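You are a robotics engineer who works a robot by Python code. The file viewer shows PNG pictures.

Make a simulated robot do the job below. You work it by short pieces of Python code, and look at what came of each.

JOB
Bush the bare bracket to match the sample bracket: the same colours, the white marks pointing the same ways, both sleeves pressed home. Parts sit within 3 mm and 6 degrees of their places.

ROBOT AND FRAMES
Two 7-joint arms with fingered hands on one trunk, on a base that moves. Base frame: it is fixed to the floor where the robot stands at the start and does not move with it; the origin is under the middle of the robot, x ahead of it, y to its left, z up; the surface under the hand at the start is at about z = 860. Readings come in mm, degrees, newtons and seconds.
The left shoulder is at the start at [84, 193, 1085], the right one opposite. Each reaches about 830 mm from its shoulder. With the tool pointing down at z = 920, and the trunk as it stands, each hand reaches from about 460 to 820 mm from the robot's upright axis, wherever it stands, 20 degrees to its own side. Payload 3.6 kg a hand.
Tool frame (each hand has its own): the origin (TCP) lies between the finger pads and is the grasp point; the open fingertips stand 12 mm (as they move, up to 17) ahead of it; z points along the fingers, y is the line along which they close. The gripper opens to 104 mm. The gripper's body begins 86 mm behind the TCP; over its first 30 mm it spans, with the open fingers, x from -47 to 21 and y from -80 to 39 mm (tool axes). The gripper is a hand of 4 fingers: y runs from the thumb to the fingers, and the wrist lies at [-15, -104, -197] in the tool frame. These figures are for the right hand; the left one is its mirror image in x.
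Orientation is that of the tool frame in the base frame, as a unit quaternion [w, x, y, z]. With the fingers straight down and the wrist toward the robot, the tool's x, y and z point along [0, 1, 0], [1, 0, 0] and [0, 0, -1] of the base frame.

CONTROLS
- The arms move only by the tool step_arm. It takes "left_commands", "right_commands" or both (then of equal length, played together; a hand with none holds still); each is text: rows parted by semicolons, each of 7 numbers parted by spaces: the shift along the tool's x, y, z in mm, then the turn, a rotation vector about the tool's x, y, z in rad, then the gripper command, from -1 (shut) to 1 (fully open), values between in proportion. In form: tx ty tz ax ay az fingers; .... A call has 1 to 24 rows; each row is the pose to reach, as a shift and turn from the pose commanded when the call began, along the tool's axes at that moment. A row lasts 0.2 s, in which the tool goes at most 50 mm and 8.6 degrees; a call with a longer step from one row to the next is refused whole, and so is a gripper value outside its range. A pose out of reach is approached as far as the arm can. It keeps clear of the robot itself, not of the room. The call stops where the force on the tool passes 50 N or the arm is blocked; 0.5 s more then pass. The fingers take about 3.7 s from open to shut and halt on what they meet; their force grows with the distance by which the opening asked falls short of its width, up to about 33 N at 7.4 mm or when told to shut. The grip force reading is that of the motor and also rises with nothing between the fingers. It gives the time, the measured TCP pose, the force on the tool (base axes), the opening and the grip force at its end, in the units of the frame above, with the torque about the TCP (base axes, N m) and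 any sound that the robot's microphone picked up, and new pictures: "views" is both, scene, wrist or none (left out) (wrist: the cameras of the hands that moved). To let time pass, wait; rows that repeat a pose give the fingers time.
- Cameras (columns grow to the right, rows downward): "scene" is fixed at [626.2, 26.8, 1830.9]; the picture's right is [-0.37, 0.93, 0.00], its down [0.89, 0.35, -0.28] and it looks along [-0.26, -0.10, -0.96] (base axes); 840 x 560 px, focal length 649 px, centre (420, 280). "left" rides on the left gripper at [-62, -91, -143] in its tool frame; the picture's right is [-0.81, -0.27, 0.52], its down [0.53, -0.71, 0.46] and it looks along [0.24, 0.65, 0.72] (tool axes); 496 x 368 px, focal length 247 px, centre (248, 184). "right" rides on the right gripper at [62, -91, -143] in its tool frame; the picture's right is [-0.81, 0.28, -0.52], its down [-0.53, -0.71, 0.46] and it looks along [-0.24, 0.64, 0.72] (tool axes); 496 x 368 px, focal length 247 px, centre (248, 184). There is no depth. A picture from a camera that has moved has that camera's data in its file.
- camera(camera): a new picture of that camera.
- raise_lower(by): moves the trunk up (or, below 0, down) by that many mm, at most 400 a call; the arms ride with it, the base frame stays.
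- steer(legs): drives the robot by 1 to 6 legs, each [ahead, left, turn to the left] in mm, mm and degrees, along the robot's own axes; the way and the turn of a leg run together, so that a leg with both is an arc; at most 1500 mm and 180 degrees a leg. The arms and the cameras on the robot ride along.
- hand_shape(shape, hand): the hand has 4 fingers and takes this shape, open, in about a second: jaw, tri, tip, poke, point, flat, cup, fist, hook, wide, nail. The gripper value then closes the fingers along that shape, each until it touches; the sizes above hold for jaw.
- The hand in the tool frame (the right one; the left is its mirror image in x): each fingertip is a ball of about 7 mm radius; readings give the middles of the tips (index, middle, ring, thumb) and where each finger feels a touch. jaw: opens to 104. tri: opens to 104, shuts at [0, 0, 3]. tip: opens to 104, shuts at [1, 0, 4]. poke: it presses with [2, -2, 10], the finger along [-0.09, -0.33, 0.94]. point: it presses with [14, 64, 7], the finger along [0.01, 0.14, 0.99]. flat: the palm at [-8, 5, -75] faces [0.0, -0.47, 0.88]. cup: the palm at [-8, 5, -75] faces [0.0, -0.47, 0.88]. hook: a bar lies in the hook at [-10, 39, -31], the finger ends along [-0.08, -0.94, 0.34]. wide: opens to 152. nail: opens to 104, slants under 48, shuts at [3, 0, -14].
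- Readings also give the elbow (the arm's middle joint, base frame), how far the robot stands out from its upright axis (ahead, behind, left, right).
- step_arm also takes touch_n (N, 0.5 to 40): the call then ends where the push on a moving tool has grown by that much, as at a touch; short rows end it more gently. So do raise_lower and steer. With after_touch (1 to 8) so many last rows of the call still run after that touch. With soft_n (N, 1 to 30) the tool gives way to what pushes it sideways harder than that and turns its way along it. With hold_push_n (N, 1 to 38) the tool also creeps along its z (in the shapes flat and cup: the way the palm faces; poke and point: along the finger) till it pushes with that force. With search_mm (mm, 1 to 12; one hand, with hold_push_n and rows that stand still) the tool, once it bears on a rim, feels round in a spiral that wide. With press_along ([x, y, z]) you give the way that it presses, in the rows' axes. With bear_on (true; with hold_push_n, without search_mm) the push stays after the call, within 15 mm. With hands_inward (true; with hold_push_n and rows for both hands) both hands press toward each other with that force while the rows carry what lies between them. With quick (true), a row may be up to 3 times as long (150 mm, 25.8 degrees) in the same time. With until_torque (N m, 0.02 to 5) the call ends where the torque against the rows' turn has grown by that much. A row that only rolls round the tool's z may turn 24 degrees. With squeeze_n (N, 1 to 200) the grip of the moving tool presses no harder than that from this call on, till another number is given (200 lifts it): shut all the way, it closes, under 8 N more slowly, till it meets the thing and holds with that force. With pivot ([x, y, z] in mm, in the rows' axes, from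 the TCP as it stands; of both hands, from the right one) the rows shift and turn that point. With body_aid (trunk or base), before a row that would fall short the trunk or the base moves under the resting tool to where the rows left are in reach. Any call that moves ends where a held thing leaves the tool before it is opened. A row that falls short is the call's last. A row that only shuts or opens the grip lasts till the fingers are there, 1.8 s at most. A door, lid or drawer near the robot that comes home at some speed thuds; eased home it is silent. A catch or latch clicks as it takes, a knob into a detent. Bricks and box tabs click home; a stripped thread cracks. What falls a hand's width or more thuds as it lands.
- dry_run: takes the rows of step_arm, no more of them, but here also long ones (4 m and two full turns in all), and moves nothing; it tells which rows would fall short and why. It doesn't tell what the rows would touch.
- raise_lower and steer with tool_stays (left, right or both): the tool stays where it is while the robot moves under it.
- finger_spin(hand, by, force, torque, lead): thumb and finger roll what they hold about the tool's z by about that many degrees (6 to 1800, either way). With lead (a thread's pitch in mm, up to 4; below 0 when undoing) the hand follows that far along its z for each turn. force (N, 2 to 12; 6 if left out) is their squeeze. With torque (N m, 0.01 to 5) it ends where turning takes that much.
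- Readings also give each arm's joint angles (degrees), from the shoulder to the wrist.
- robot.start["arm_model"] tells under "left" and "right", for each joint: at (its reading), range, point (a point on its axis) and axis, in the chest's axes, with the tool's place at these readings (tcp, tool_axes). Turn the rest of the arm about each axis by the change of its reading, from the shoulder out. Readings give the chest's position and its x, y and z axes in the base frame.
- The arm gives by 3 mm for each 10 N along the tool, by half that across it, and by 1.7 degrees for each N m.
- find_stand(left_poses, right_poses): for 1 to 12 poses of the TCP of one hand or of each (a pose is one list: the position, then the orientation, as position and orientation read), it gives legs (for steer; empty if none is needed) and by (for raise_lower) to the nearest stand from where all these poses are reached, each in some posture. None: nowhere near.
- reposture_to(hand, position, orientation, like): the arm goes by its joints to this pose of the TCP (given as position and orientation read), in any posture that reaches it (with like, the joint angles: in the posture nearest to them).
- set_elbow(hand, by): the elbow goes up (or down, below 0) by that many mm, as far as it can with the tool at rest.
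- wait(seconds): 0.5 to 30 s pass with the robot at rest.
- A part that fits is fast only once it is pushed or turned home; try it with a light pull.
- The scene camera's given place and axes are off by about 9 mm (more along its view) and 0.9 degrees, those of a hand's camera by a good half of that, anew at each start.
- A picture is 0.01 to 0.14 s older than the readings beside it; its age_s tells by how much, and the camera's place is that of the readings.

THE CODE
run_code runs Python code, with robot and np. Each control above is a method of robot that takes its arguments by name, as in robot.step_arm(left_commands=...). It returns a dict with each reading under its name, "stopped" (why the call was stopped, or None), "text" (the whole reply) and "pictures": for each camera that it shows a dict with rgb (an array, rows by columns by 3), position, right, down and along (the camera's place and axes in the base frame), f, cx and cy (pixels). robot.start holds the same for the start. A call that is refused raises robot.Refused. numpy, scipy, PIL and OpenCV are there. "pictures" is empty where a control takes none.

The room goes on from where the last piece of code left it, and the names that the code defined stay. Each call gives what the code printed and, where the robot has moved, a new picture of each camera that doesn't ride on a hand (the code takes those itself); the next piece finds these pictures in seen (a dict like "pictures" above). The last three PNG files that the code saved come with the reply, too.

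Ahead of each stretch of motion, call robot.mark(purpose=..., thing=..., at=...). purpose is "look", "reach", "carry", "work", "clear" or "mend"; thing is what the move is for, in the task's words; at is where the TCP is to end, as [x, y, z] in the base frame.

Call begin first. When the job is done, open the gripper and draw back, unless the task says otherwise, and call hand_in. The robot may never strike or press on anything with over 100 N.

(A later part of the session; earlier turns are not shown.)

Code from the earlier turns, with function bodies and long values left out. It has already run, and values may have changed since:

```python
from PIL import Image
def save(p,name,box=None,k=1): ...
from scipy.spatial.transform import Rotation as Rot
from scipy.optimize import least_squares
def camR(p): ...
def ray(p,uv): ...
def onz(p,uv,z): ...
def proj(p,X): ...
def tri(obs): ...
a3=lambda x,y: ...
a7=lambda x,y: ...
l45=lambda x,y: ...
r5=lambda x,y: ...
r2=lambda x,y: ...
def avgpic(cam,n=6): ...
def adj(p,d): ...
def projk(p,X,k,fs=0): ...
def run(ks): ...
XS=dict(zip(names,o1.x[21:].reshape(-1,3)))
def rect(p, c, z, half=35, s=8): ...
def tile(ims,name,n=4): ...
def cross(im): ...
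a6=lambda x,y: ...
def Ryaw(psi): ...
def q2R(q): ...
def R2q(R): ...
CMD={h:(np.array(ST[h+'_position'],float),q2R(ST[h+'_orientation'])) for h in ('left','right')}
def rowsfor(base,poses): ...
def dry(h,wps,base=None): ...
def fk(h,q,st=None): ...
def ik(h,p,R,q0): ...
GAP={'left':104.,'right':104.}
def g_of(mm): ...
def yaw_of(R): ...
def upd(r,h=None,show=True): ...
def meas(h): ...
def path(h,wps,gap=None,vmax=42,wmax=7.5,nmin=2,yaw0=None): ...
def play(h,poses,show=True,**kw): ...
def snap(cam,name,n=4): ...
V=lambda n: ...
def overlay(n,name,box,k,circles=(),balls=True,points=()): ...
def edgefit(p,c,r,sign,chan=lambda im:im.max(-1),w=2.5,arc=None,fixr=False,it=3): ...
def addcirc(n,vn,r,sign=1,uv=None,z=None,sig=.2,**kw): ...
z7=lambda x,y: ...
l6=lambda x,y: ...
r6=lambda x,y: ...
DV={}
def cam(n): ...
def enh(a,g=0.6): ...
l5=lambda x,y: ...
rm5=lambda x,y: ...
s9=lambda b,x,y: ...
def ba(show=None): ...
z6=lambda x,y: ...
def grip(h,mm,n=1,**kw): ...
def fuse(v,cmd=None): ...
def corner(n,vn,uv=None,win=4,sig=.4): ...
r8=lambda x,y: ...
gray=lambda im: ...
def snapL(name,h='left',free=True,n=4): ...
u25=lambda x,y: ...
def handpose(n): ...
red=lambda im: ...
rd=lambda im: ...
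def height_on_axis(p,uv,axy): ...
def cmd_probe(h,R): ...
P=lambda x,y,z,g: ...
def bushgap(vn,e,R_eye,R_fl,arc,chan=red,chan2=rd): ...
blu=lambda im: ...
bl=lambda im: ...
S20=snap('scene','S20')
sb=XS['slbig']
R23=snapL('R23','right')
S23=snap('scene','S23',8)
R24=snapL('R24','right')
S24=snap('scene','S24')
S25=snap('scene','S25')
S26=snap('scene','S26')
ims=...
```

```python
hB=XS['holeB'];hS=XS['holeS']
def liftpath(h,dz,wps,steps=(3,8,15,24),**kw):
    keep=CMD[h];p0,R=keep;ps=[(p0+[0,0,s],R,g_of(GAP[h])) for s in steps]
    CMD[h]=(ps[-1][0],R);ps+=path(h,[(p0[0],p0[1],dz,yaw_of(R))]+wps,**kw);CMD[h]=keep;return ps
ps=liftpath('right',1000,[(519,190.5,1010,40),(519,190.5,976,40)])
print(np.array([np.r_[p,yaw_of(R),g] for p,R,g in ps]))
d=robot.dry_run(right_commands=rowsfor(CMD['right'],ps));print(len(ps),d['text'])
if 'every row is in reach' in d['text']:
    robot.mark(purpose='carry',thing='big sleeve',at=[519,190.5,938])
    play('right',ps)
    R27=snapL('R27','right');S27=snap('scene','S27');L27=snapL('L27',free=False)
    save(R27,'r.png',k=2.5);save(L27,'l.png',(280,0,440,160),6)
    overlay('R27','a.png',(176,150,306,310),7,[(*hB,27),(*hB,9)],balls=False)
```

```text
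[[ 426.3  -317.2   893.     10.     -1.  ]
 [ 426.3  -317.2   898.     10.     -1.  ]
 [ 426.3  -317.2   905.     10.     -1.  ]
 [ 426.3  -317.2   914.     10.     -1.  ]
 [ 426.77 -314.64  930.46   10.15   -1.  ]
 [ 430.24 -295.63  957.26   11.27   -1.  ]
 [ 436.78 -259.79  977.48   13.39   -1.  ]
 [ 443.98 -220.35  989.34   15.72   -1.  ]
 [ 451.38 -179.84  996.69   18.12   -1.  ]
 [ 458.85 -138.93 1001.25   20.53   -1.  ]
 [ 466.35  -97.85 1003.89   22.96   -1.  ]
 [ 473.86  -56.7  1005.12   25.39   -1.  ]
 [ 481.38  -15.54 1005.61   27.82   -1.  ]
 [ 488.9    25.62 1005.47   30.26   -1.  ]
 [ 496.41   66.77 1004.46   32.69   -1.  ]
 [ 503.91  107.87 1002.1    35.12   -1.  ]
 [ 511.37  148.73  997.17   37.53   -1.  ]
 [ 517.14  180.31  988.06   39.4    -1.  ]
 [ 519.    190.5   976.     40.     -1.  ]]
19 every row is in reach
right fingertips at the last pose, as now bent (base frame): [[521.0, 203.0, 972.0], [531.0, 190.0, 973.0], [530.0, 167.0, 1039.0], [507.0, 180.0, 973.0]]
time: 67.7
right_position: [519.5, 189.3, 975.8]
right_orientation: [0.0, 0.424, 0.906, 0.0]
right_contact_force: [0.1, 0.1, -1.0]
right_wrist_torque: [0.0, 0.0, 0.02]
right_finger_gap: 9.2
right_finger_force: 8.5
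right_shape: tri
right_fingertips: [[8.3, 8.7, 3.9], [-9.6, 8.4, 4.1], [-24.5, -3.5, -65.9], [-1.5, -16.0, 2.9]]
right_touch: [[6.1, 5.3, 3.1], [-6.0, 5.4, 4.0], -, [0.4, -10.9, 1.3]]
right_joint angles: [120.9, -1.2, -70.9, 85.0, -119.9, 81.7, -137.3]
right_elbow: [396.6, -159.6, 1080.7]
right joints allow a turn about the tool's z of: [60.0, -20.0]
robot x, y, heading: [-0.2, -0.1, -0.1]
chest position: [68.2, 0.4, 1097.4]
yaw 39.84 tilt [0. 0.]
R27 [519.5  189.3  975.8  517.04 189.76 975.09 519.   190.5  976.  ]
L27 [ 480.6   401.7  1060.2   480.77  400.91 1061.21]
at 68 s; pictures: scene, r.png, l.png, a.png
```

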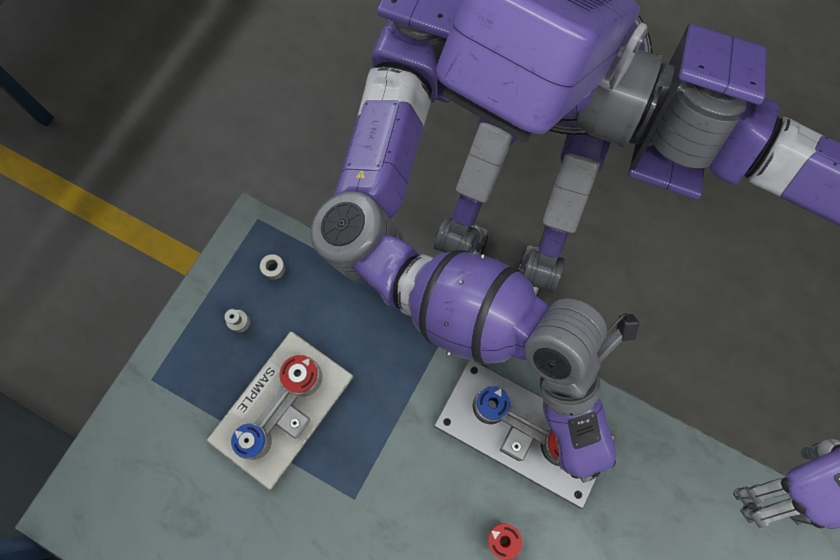

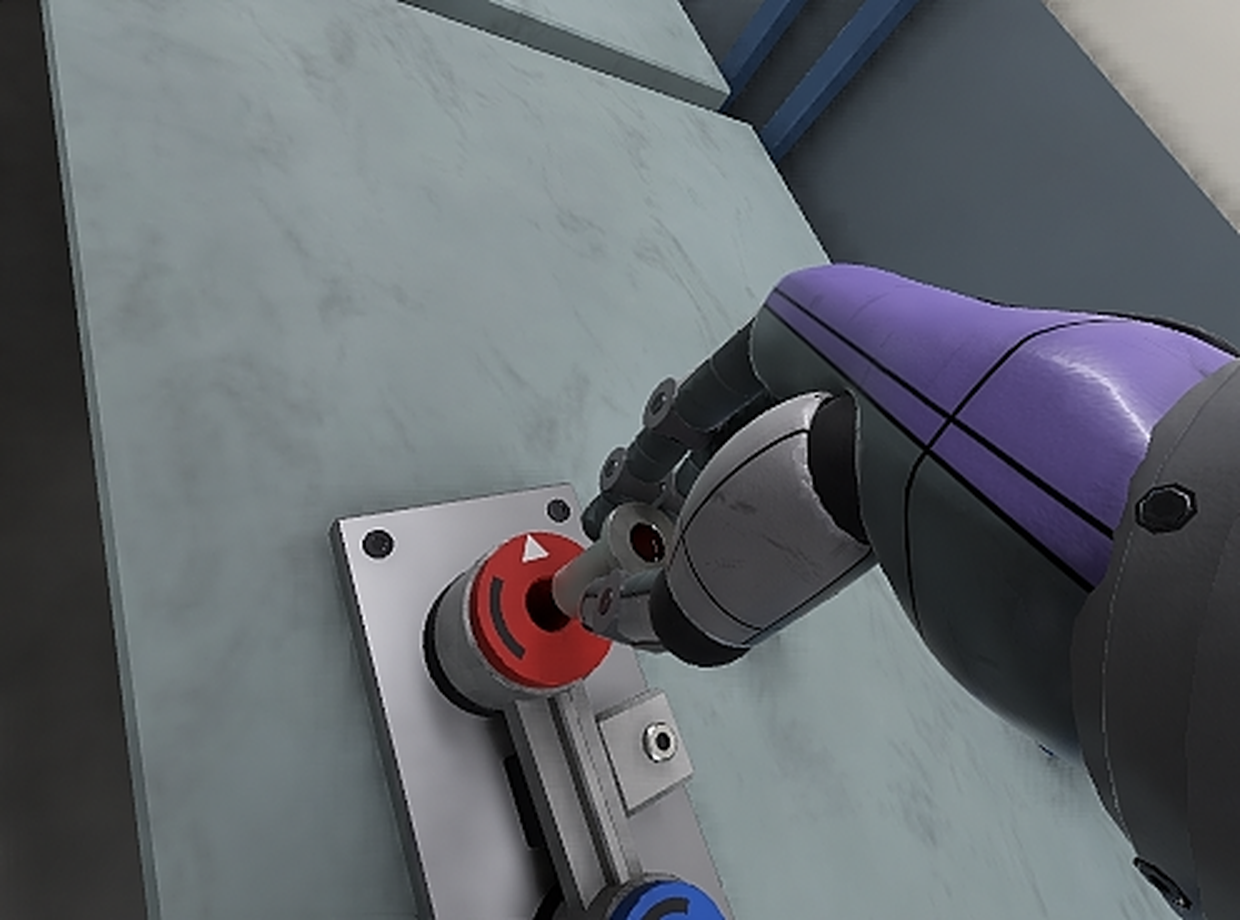

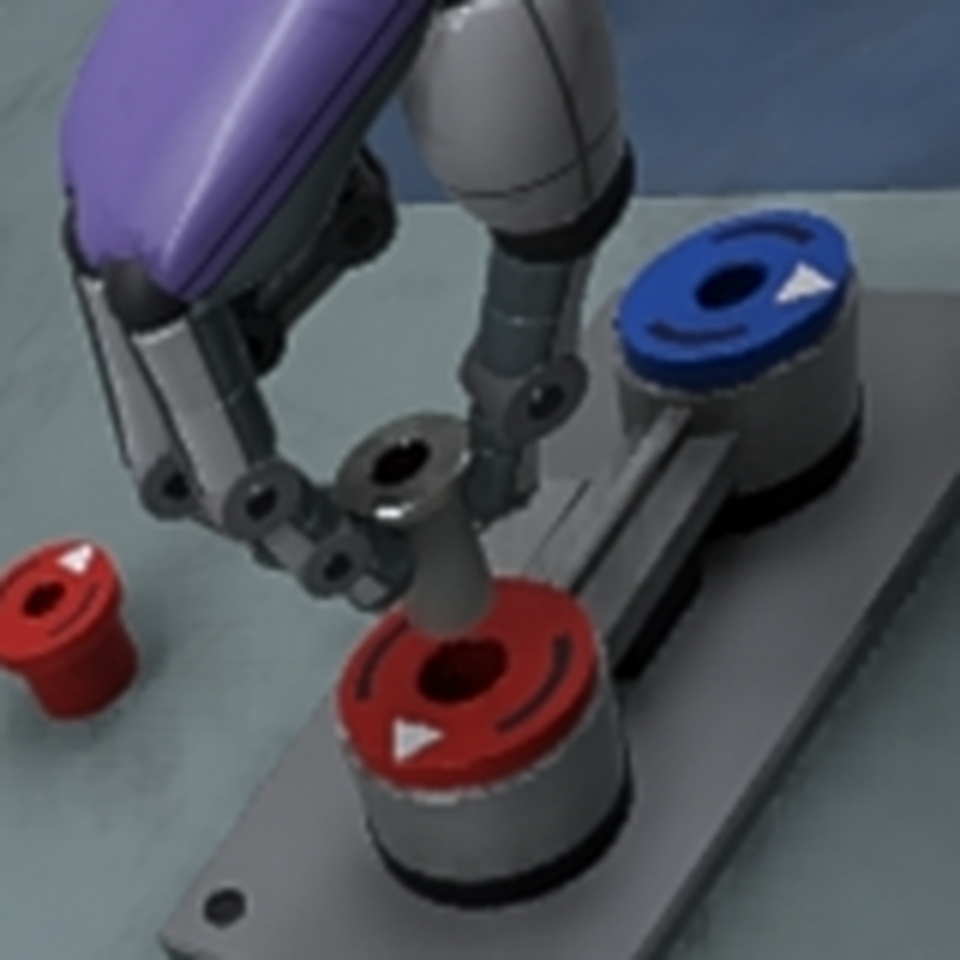

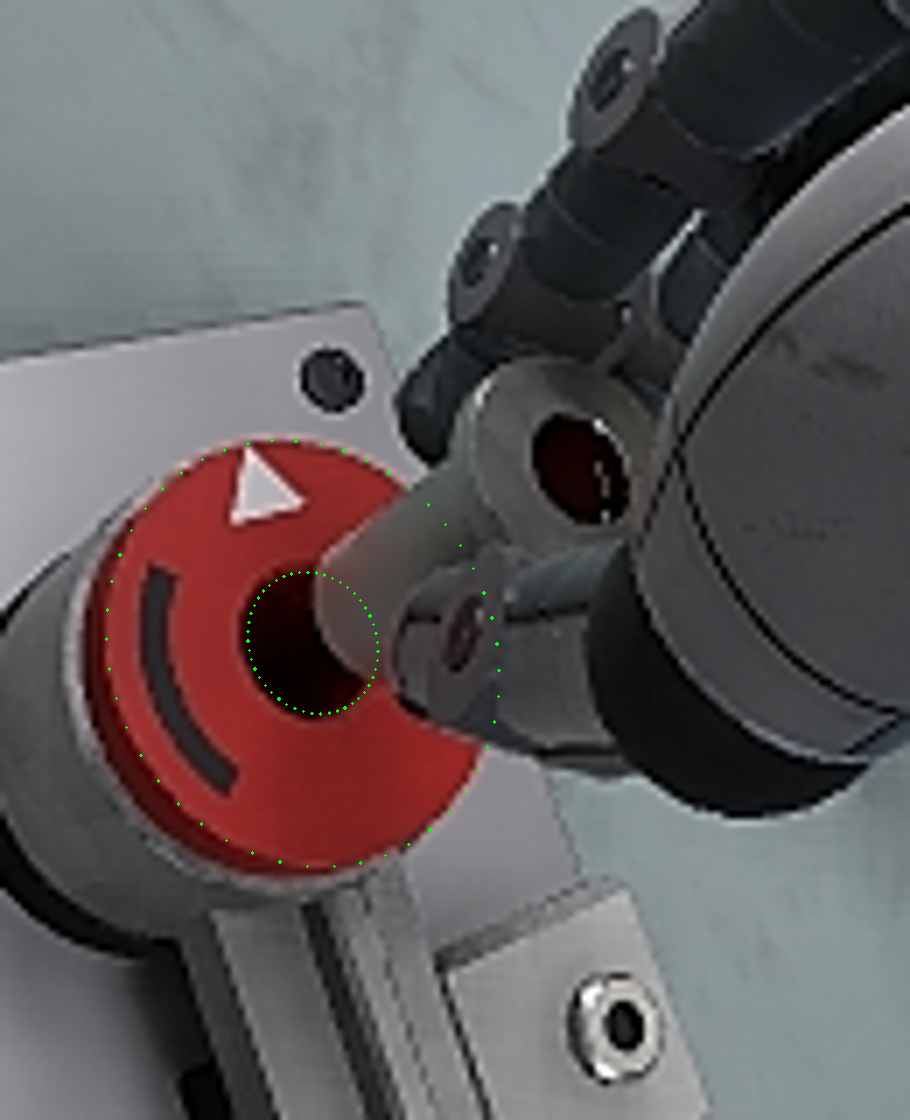

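```python
addcirc('holeB','R27',9.1,1,chan=red,arc=(110,280),w=1.5,fixr=True,sig=.3)
addcirc('bolt','R27',2.9,1,chan=gray,w=1.5,sig=.3)
for n in ('screw2','screw3'): addcirc(n,'R27',5.7,1,chan=gray,sig=.4)
addcirc('holeB','L27',9,1,chan=red,w=1.5,sig=.25);addcirc('holeS','L27',7.1,1,w=1.5,sig=.25)
for n in ('screw2','screw3','screw4'): addcirc(n,'L27',5.6,1,chan=gray,sig=.4)
addcirc('smallred','L27',7,1,sig=.25)
ba(['holeB','holeS','slsmall'])
hB=XS['holeB'];hS=XS['holeS']
def fitsleeve(data,x0,rad,Ln=41.5):
    def f(x):
        n=np.array([x[3],x[4],1]);n/=np.linalg.norm(n);r=[]
        for vn,top,side,bot in data:
            p=cam(vn)
            if top is not None: r+=list((proj(p,x[:3])-top)*2)
            for u in side:
                o,d=ray(p,u);m=np.cross(d,n);r.append(abs((x[:3]-o)@m)/np.linalg.norm(m)-x[5])
            c=x[:3]-n*x[6]
            for u in bot:
                o,d=ray(p,u);X=o+d*((c-o)@n)/(d@n);r.append((np.linalg.norm(X-c)-x[5])*.8)
        return r+[(x[5]-rad)*1,(x[6]-Ln)*.2]
    o=least_squares(f,list(x0)+[0,0,rad,Ln]);x=o.x;n=np.array([x[3],x[4],1]);n/=np.linalg.norm(n)
    print('top',x[:3],'tilt',np.degrees(x[3:5]),'r,L',x[5:],'bottom',x[:3]-n*x[6],'res',o.fun);return x[:3],n,x[5],x[6]
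q7=lambda x,y:np.array((176+x/7,150+y/7));m6=lambda x,y:np.array((280+x/6,y/6))
top,n,rr,Ln=fitsleeve([('R27',q7(582,469),[q7(330,555),q7(400,492),q7(365,523)],[q7(316,580),q7(317,615),q7(335,650),q7(365,675)]),
 ('L27',m6(400,462),[m6(467,510),m6(480,550),m6(491,585)],[m6(492,600),m6(478,625),m6(450,638),m6(420,631),m6(407,610)])],[518.5,190,987],8)
print(handpose('R27')[0])
def sleevepts(top,n,rr,Ln,rf):
    a=np.linspace(0,2*np.pi,36,endpoint=False);u=np.cross(n,[1,0,0]);u/=np.linalg.norm(u);v=np.cross(n,u);ring=np.outer(np.cos(a),u)+np.outer(np.sin(a),v)
    return np.vstack([top+rf*ring,top-n*Ln+rr*ring,top-n*Ln*.7+rr*ring,top-n*Ln*.45+rr*ring,[top]])
overlay('R27','a.png',(205,190,285,270),11,[(*hB,9)],balls=False,points=sleevepts(top,n,rr,Ln,13))
overlay('L27','b.png',(325,60,385,130),13,[(*hB,9)],balls=False,points=sleevepts(top,n,rr,Ln,13))
```

```text
holeB R27 [517.58 190.13 926.37] r 9.10 e 0.18 f 1.00 moved px [-1.   0.3]
bolt R27 [546.07 127.48 910.34] r 3.18 e 0.01 f 1.00 moved px [-0.8   0.28]
screw2 R27 [488.54 244.27 874.88] r 5.98 e 0.10 f 1.00 moved px [-0.38  0.09]
screw3 R27 [573.6  233.4  874.88] r 6.11 e 0.11 f 1.00 moved px [-0.28  0.39]
holeB L27 [517.96 190.15 926.37] r 9.28 e 0.21 f 1.00 moved px [0.43 0.13]
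holeS L27 [503.87  76.55 926.35] r 6.85 e 0.14 f 1.00 moved px [0.54 0.22]
screw2 L27 [488.4  244.59 874.88] r 5.76 e 0.10 f 1.00 moved px [0.27 0.3 ]
screw3 L27 [573.6  233.99 874.88] r 5.85 e 0.20 f 1.00 moved px [0.27 0.19]
screw4 L27 [462.76  36.73 874.82] r 5.97 e 0.19 f 1.00 moved px [0.21 0.47]
smallred L27 [669.25 156.1  898.31] r 6.73 e 0.10 f 1.00 moved px [0.06 0.22]
chi2 123.74852696399125 dof 275
S [  0.81  -4.84 -13.14   0.26  -0.81  -0.03] [0.9  1.89 0.93 0.11 0.06 0.04]
L [-2.68  1.19  2.2  -0.36  0.6   0.12] [0.41 0.39 0.54 0.07 0.07 0.06]
R [ 0.53  3.92 -3.56 -0.37 -0.03  0.42] [0.46 0.42 0.64 0.07 0.09 0.07]
holeB [518.33 190.06 926.24] [0.34 0.29 0.59]
holeS [504.53  76.04 926.21] [0.37 0.37 0.63]
slsmall [ 524.87 -329.81  901.09] [0.53 0.52 0.88]
top [519.25 189.79 987.47] tilt [2.22 1.08] r,L [ 8.61 41.57] bottom [517.64 189.01 945.93] res [-0.09 -0.1  -0.32  0.55  0.17  0.01 -0.01 -0.05  0.13  0.03 -0.04 -0.09 -0.01 -0.   -0.14  0.42  0.21 -0.72  0.54  0.61  0.01]
[518.69 189.87 975.81]
at 68 s; pictures: a.png, b.png
```

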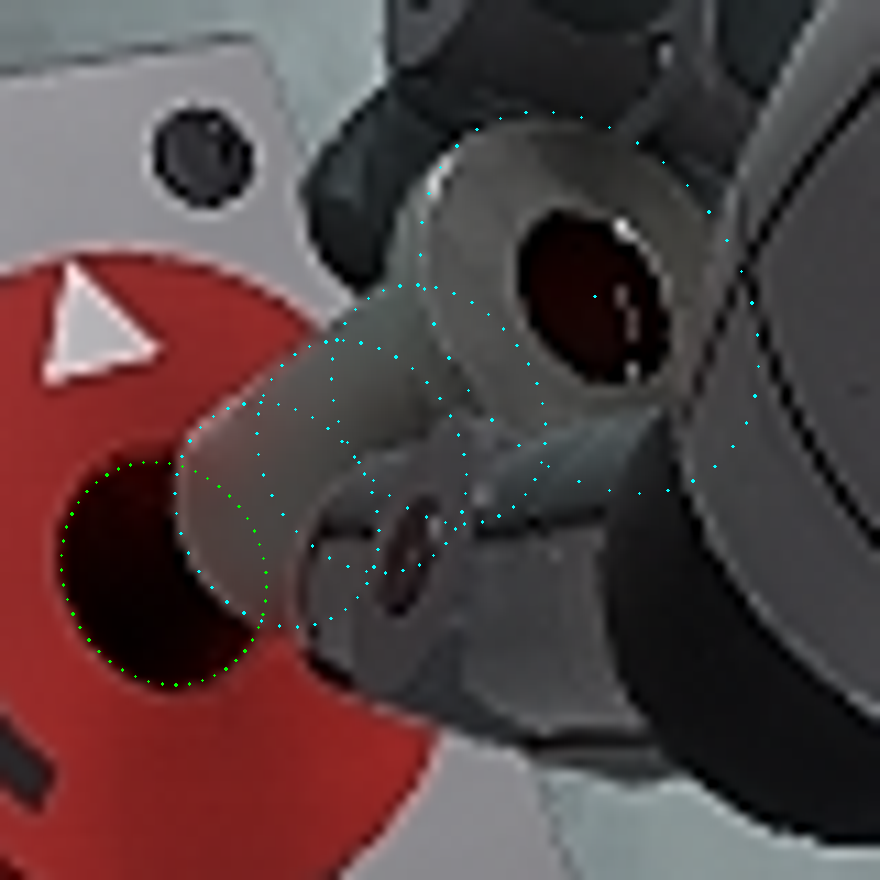

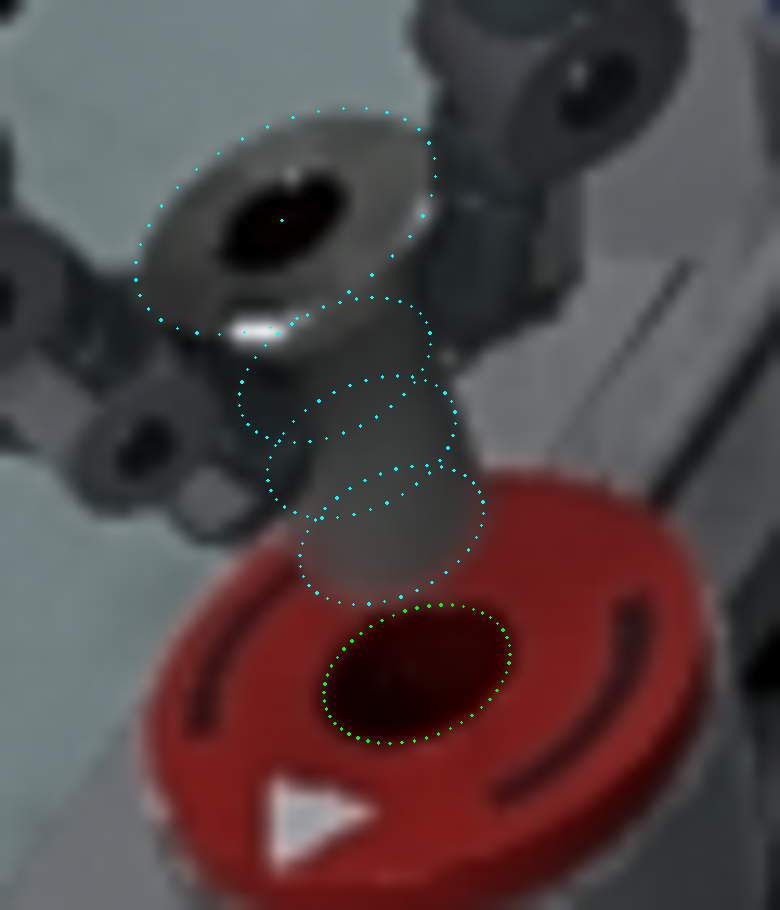

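```python
def insert_plan(h,vn,top,n,Ln,hole,frac=.85,depth=12,step=4):
    hp=handpose(vn)[0];bot=top-n*Ln
    ax=np.cross(n,[0,0,1]);dR=Rot.from_rotvec(ax*frac)
    off=CMD[h][0]-hp;out=[]
    zs=list(np.arange(bot[2]-step,hole[2]-depth,-step))+[hole[2]-depth]
    for i,z in enumerate(zs):
        s=min(1,(i+1)/3);Q=Rot.from_rotvec(ax*frac*s)
        bt=np.r_[bot[:2]+(hole[:2]-bot[:2])*s,z]
        out.append((bt+Q.apply(hp-bot)+off,Q.as_matrix()@CMD[h][1],-1))
    return out
ps=insert_plan('right','R27',top,n,Ln,hB+[0.1,0.1,0])
print(np.array([p for p,_,_ in ps]))
robot.mark(purpose='carry',thing='big sleeve',at=[float(v) for v in ps[-1][0]])
play('right',ps,touch_n=4)
Rins=ps[-1][1];pins=ps[-1][0].copy()
pr=cmd_probe('right',Rins)[1].mean(0);print(pr)
R28=snapL('R28','right',free=False);L28=snapL('L28',free=False)
save(dict(rgb=enh(R28['rgb'],.7)),'r.png',(195,180,285,270),10);save(dict(rgb=enh(L28['rgb'],.7)),'l.png',(315,60,395,150),10)
```

```text
[[518.94 190.72 972.01]
 [518.87 190.95 968.02]
 [518.81 191.17 964.03]
 [518.81 191.17 960.03]
 [518.81 191.17 956.03]
 [518.81 191.17 952.03]
 [518.81 191.17 948.03]
 [518.81 191.17 944.34]]
time: 69.6
right_position: [519.3, 190.7, 943.6]
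right_orientation: [0.013, 0.423, 0.906, 0.015]
right_contact_force: [-0.1, -0.1, -1.0]
right_wrist_torque: [0.0, -0.01, -0.01]
right_finger_gap: 9.4
right_finger_force: 8.5
right_shape: tri
right_fingertips: [[8.3, 8.7, 3.9], [-9.6, 8.4, 4.1], [-24.5, -3.5, -65.9], [-1.5, -16.0, 2.9]]
right_touch: [[5.4, 4.5, 2.7], [-6.3, 4.8, 2.8], -, [-1.3, -10.2, 1.8]]
right_joint angles: [117.7, 0.2, -74.0, 88.3, -124.7, 78.3, -134.8]
right_elbow: [396.2, -164.7, 1063.7]
right joints allow a turn about the tool's z of: [70.0, -30.0]
robot x, y, heading: [-0.2, -0.1, -0.1]
chest position: [68.2, 0.5, 1097.4]
yaw 39.96 tilt [2.08 0.93]
[518.59 191.4  944.28]
R28 [519.3  190.7  943.6  519.29 191.72 945.03]
L28 [ 480.5   401.8  1060.1   480.67  401.01 1061.21]
at 70 s; pictures: scene, r.png, l.png
```

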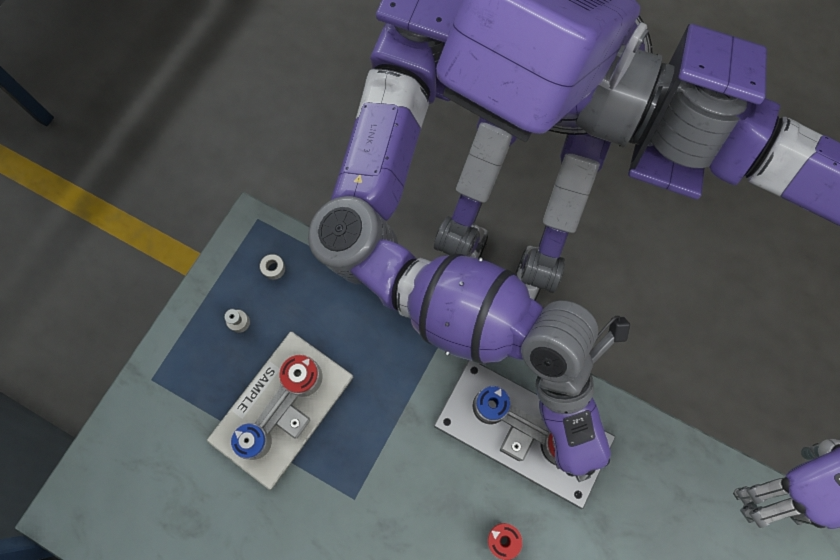

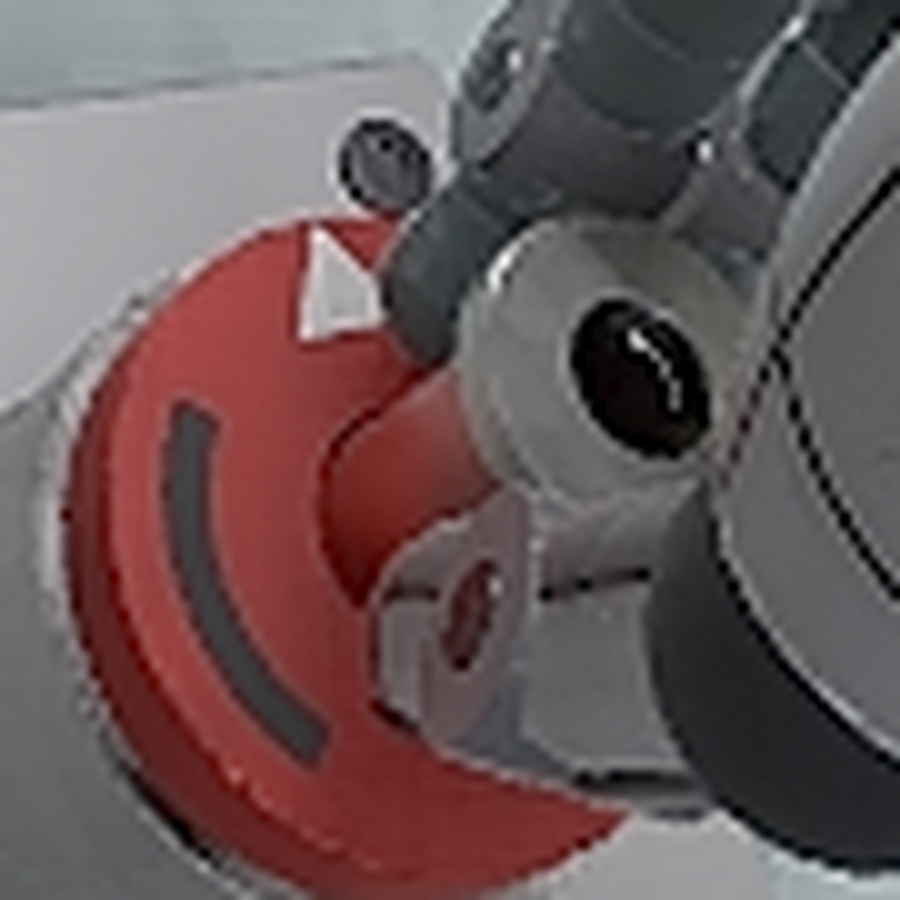

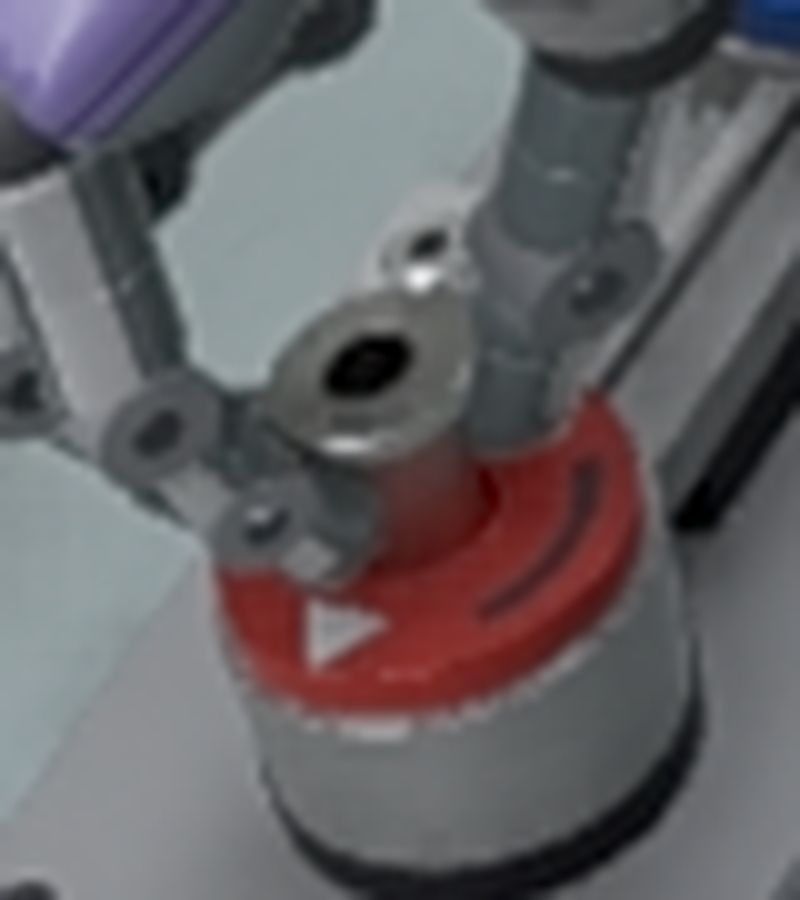

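```python
robot.mark(purpose='work',thing='big sleeve',at=[518.5,190.2,941])
play('right',[(pins-[0,0,4],Rins,-1),(pins-[0,0,4],Rins,-1),(pins-[0,0,4],Rins,g_of(36))])
R29=snapL('R29','right');L29=snapL('L29',free=False)
DV['L29']=DV['L27'];DV['L28']=DV['L27']
save(dict(rgb=enh(R29['rgb'],.7)),'r.png',(195,180,285,270),10);save(dict(rgb=enh(L29['rgb'],.7)),'l.png',(315,60,395,150),10)
```

```text
time: 71.6
right_position: [519.8, 191.8, 940.1]
right_orientation: [0.013, 0.422, 0.906, 0.016]
right_contact_force: [0.6, -0.5, 0.0]
right_mean force: [-0.1, -0.11, -0.21]
right_wrist_torque: [-0.03, 0.03, -0.02]
right_finger_gap: 35.7
right_finger_force: 0.1
right_shape: tri
right_fingertips: [[8.3, 25.3, 3.9], [-9.4, 24.7, 4.4], [-24.7, -6.1, -56.0], [0.1, -26.8, 2.3]]
right_joint angles: [117.3, 0.4, -74.3, 88.4, -125.0, 78.0, -134.6]
right_elbow: [397.2, -165.2, 1060.6]
right joints allow a turn about the tool's z of: [70.0, -30.0]
robot x, y, heading: [-0.2, -0.1, -0.1]
chest position: [68.2, 0.5, 1097.4]
yaw 40.06 tilt [2.12 1.03]
R29 [519.8  191.8  940.1  518.39 191.38 940.33 518.81 191.17 940.34]
L29 [ 480.5   401.8  1060.1   480.66  401.11 1061.21]
at 72 s; pictures: scene, r.png, l.png
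```

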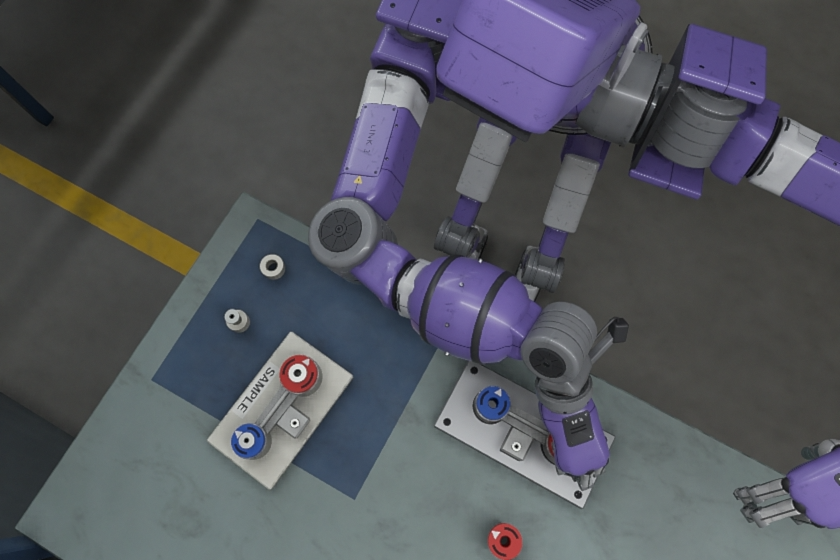

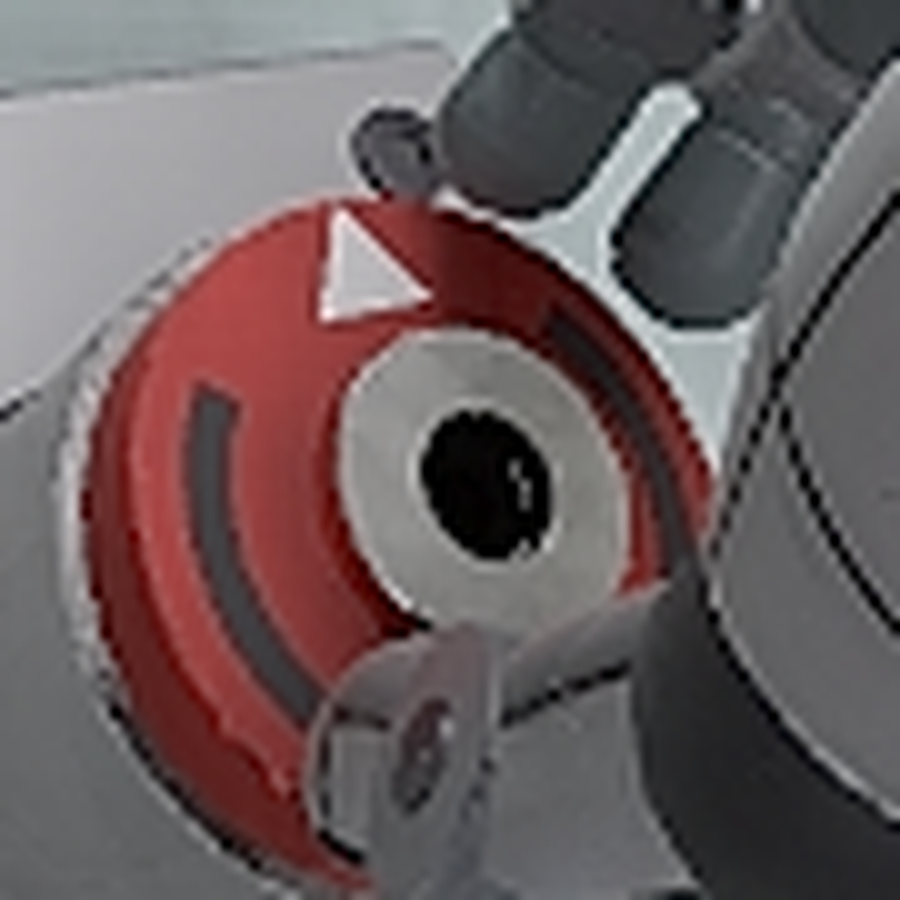

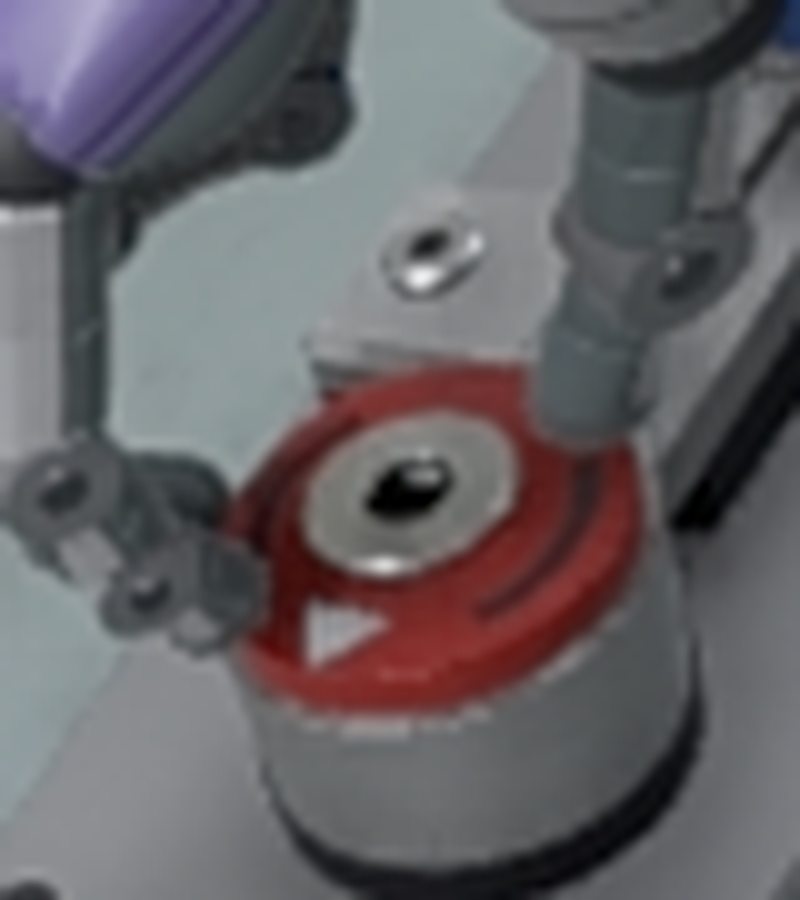

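```python
def sleevetop(vn,hole,r,z):
    f=edgefit(cam(vn),[hole[0],hole[1],z],r,1,gray,w=2.5);zz=height_on_axis(cam(vn),proj(cam(vn),f[0]),hole);print(vn,'sleeve top',zz,'r',f[1]);return zz[0]
print(height_on_axis(cam('R29'),(195+48.7,180+48.6),hB),height_on_axis(cam('L29'),(315+41,60+48.8),hB))
zt=height_on_axis(cam('L29'),(315+41,60+48.8),hB)[0]
Ry=Ryaw(40);c=hB[:2]-1.5*Ry[:2,1]
zh=zt+15
robot.mark(purpose='work',thing='big sleeve',at=[float(c[0]),float(c[1]),940])
play('right',[P(*c,zh-4,36),P(*c,zh,36),P(*c,zh,0)],squeeze_n=20)
R30=snapL('R30','right');L30=snapL('L30',free=False)
save(dict(rgb=enh(R30['rgb'],.7)),'r.png',(195,180,285,270),10);save(dict(rgb=enh(L30['rgb'],.7)),'l.png',(315,60,395,150),10)
```

```text
(np.float64(931.6211954833643), array([-0.04,  0.26])) (np.float64(932.2186769565368), array([0.13, 0.09]))
time: 74.2
right_position: [519.1, 189.3, 947.8]
right_orientation: [0.0, 0.424, 0.906, 0.002]
right_contact_force: [0.3, 0.5, 1.0]
right_wrist_torque: [0.03, 0.0, -0.04]
right_finger_gap: 0.0
right_finger_force: 11.8
right_shape: tri
right_fingertips: [[8.5, 3.5, 3.7], [-8.1, 2.5, 4.2], [-24.4, -7.3, -58.6], [1.2, -3.2, 2.6]]
right_joint angles: [118.3, -0.1, -73.3, 86.9, -122.3, 79.4, -135.9]
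right_elbow: [396.0, -164.7, 1067.6]
right joints allow a turn about the tool's z of: [70.0, -20.0]
robot x, y, heading: [-0.2, -0.1, -0.1]
chest position: [68.2, 0.5, 1097.4]
yaw 39.84 tilt [0.1  0.21]
R30 [519.1  189.3  947.8  517.39 189.76 947.41 517.18 189.1  947.22]
L30 [ 480.5   401.8  1060.1   480.66  401.11 1061.21]
at 74 s; pictures: scene, r.png, l.png
```

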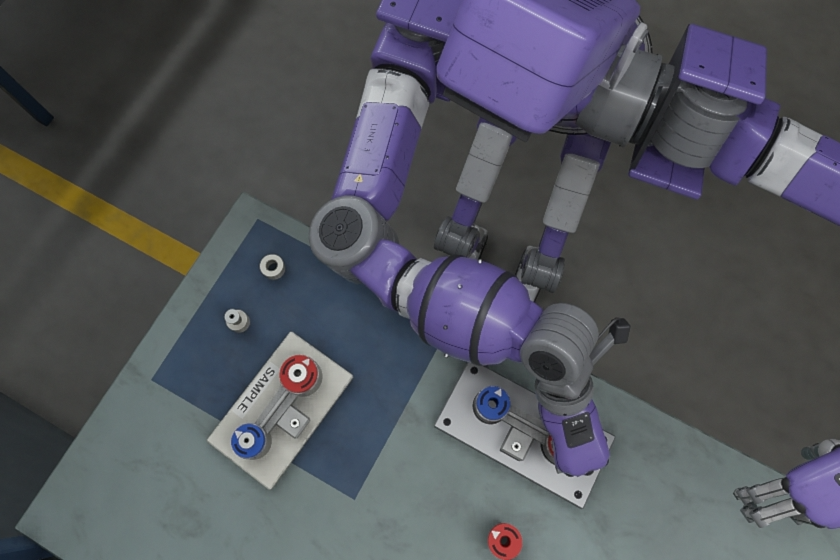

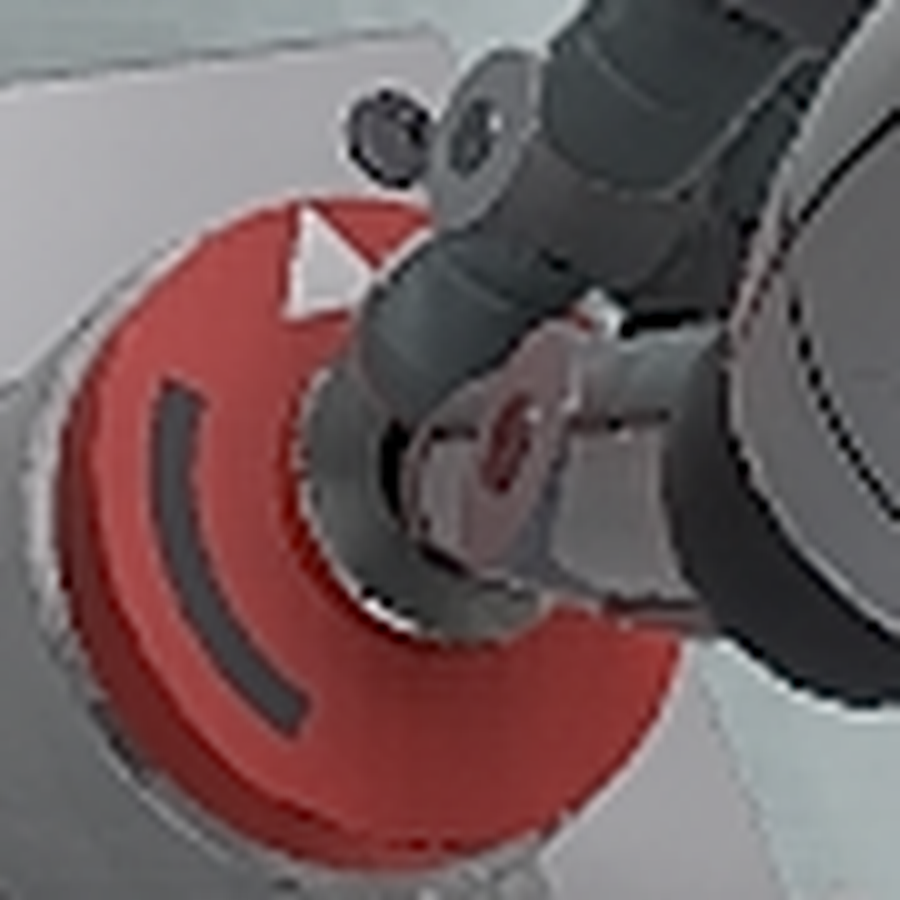

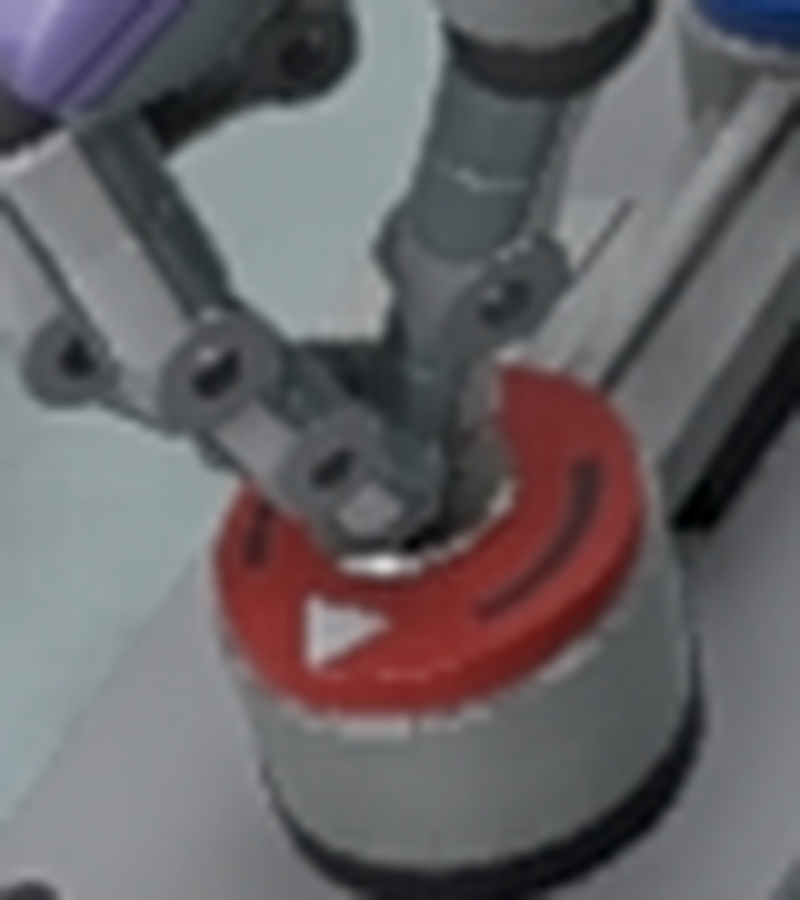

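```python
play('right',[P(*c,zh,0)]*9,hold_push_n=32)
R31=snapL('R31','right',free=False);L31=snapL('L31',free=False)
save(dict(rgb=enh(R31['rgb'],.7)),'r.png',(195,180,285,270),10);save(dict(rgb=enh(L31['rgb'],.7)),'l.png',(315,60,395,150),10)
pr=cmd_probe('right',Ry)[1].mean(0);print(pr)
```

```text
time: 76.1
right_position: [518.3, 190.9, 942.2]
right_orientation: [0.001, 0.421, 0.907, 0.015]
right_contact_force: [2.3, 2.0, 32.7]
right_mean force: [2.17, 0.74, 21.61]
right_wrist_torque: [0.21, 0.0, 0.08]
right_finger_gap: 0.0
right_finger_force: 20.4
right_shape: tri
right_fingertips: [[7.5, 1.7, 2.9], [-7.9, -1.3, 1.3], [-25.2, -3.9, -64.9], [1.5, -2.1, 1.5]]
right_joint angles: [117.3, 0.3, -73.9, 87.4, -123.5, 77.4, -135.6]
right_elbow: [393.8, -165.5, 1062.1]
right joints allow a turn about the tool's z of: [70.0, -20.0]
robot x, y, heading: [-0.2, -0.1, -0.1]
chest position: [64.7, -1.8, 1097.0]
heard: snap
yaw 40.19 tilt [0.83 1.51]
R31 [518.3  190.9  942.2  518.31 192.05 942.2 ]
L31 [ 479.4   400.5  1061.3   479.42  401.51 1062.17]
[518.14 189.14 922.95]
at 76 s; pictures: scene, r.png, l.png
```

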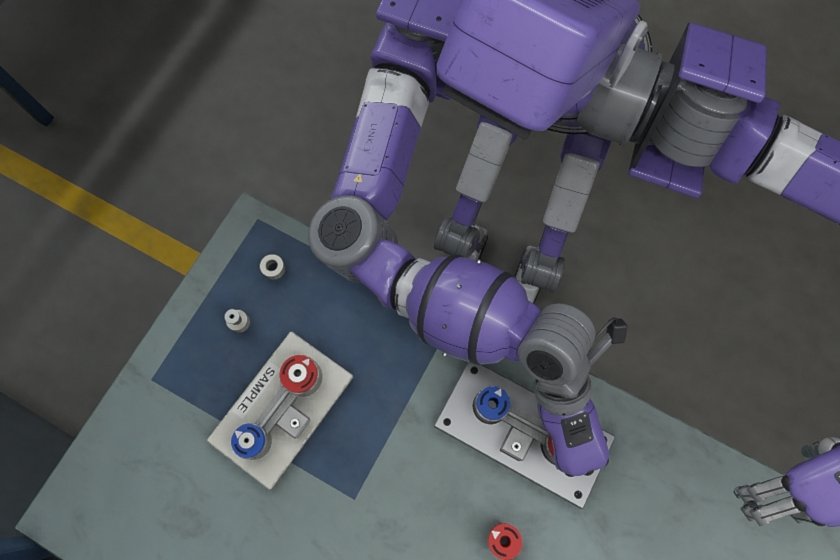

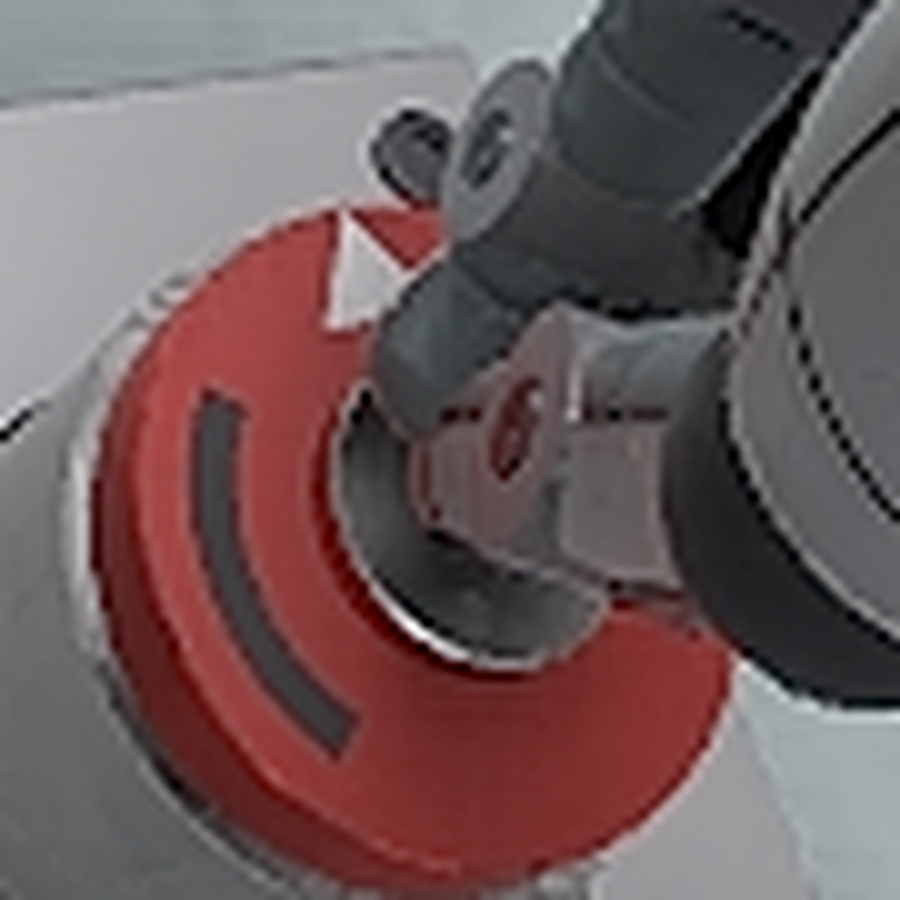

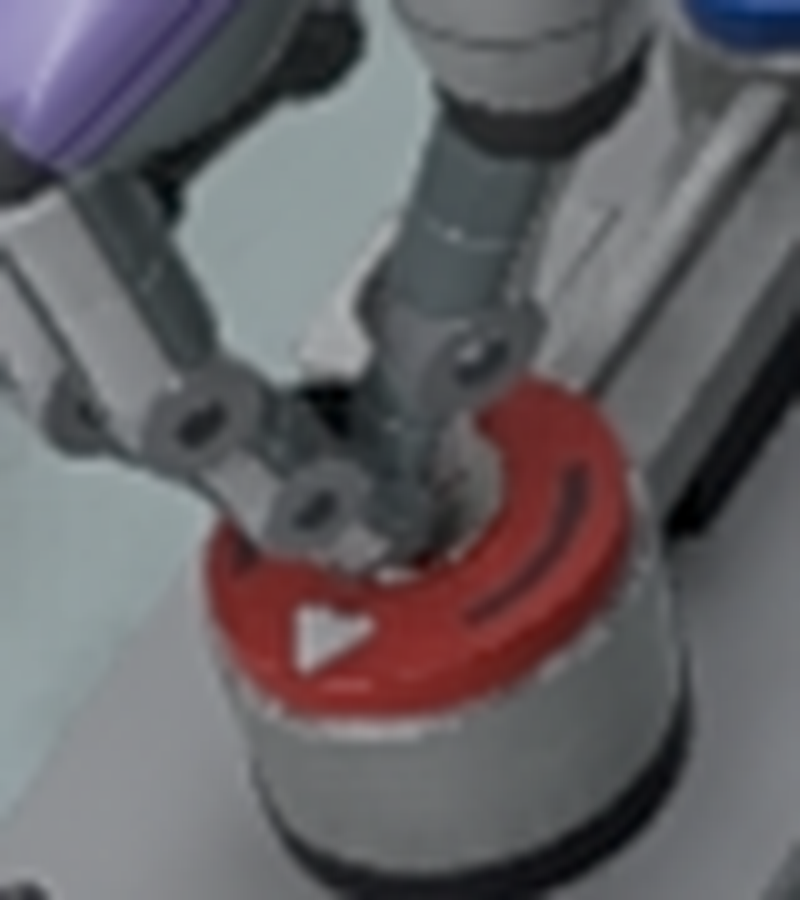

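```python
CMD['right']=(np.array([c[0],c[1],922.9]),Ry);ss=XS['slsmall']
ps=liftpath('right',1000,[(ss[0],ss[1],1010,10),(ss[0],ss[1],924,10)],steps=(10,24),gap=40)
d=robot.dry_run(right_commands=rowsfor(CMD['right'],ps));print(len(ps),d['text'])
print(np.array([np.r_[p,yaw_of(R),g] for p,R,g in ps]))
if 'every row is in reach' in d['text']:
    robot.mark(purpose='reach',thing='small sleeve',at=[float(ss[0]),float(ss[1]),890])
    play('right',ps)
    R32=snapL('R32','right');S32=snap('scene','S32');L32=snapL('L32',free=False)
    overlay('R32','a.png',(186,150,306,300),7,[(*ss,11),(*ss,3.4),(ss[0],ss[1],877.5,16)])
    save(dict(rgb=enh(L32['rgb'],.7)),'l.png',(315,60,395,150),10)
    print(edgefit(cam('R32'),ss,3.6,1,gray,w=2),edgefit(cam('S32'),ss,3.4,1,gray,w=2))
```

```text
18 every row is in reach
right fingertips at the last pose, as now bent (base frame): [[526.0, -322.0, 921.0], [526.0, -338.0, 922.0], [526.0, -355.0, 989.0], [523.0, -329.0, 922.0]]
[[ 517.18  189.1   932.9    40.     -1.  ]
 [ 517.18  189.1   946.9    40.     -1.  ]
 [ 517.26  183.54  961.41   39.68   -0.23]
 [ 517.66  157.04  978.28   38.15   -0.23]
 [ 518.22  118.94  989.12   35.94   -0.23]
 [ 518.8    79.82  995.56   33.68   -0.23]
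 [ 519.38   40.39  999.73   31.4    -0.23]
 [ 519.97    0.83 1002.46   29.12   -0.23]
 [ 520.56  -38.79 1004.18   26.82   -0.23]
 [ 521.14  -78.44 1005.13   24.53   -0.23]
 [ 521.73 -118.09 1005.12   22.24   -0.23]
 [ 522.32 -157.72 1003.72   19.95   -0.23]
 [ 522.9  -197.24 1000.45   17.66   -0.23]
 [ 523.48 -236.43  994.44   15.4    -0.23]
 [ 524.05 -274.64  983.97   13.19   -0.23]
 [ 524.56 -309.33  965.14   11.18   -0.23]
 [ 524.83 -327.44  939.62   10.14   -0.23]
 [ 524.87 -329.81  924.     10.     -0.23]]
time: 80.1
right_position: [526.8, -330.4, 922.1]
right_orientation: [-0.001, 0.641, 0.768, 0.003]
right_contact_force: [0.7, 0.4, -0.7]
right_wrist_torque: [0.02, -0.02, -0.01]
right_finger_gap: 38.6
right_finger_force: 0.1
right_shape: tri
right_fingertips: [[7.9, 26.6, 4.2], [-7.4, 27.9, 3.6], [-24.8, -7.0, -55.2], [0.3, -28.1, 3.6]]
right_joint angles: [98.3, 77.7, -55.1, 112.1, -105.3, 67.2, -155.9]
right_elbow: [173.8, -493.3, 1066.1]
right joints allow a turn about the tool's z of: [320.0, -10.0]
robot x, y, heading: [-0.2, -0.1, -0.1]
chest position: [69.1, 0.2, 1096.6]
yaw 10.30 tilt [0.13 0.34]
R32 [ 526.8  -330.4   922.1   525.94 -329.96  922.75  524.87 -329.81  924.  ]
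L32 [ 480.2   400.7  1060.5   480.45  400.71 1060.99]
(array([ 524.8 , -330.1 ,  901.09]), np.float64(3.76036349126385), np.float64(0.09681352622105788), np.float64(1.0)) (array([ 524.63, -329.9 ,  901.09]), np.float64(3.4927946654332525), np.float64(0.09847208294480181), np.float64(1.0))
at 80 s; pictures: scene, a.png, l.png
```

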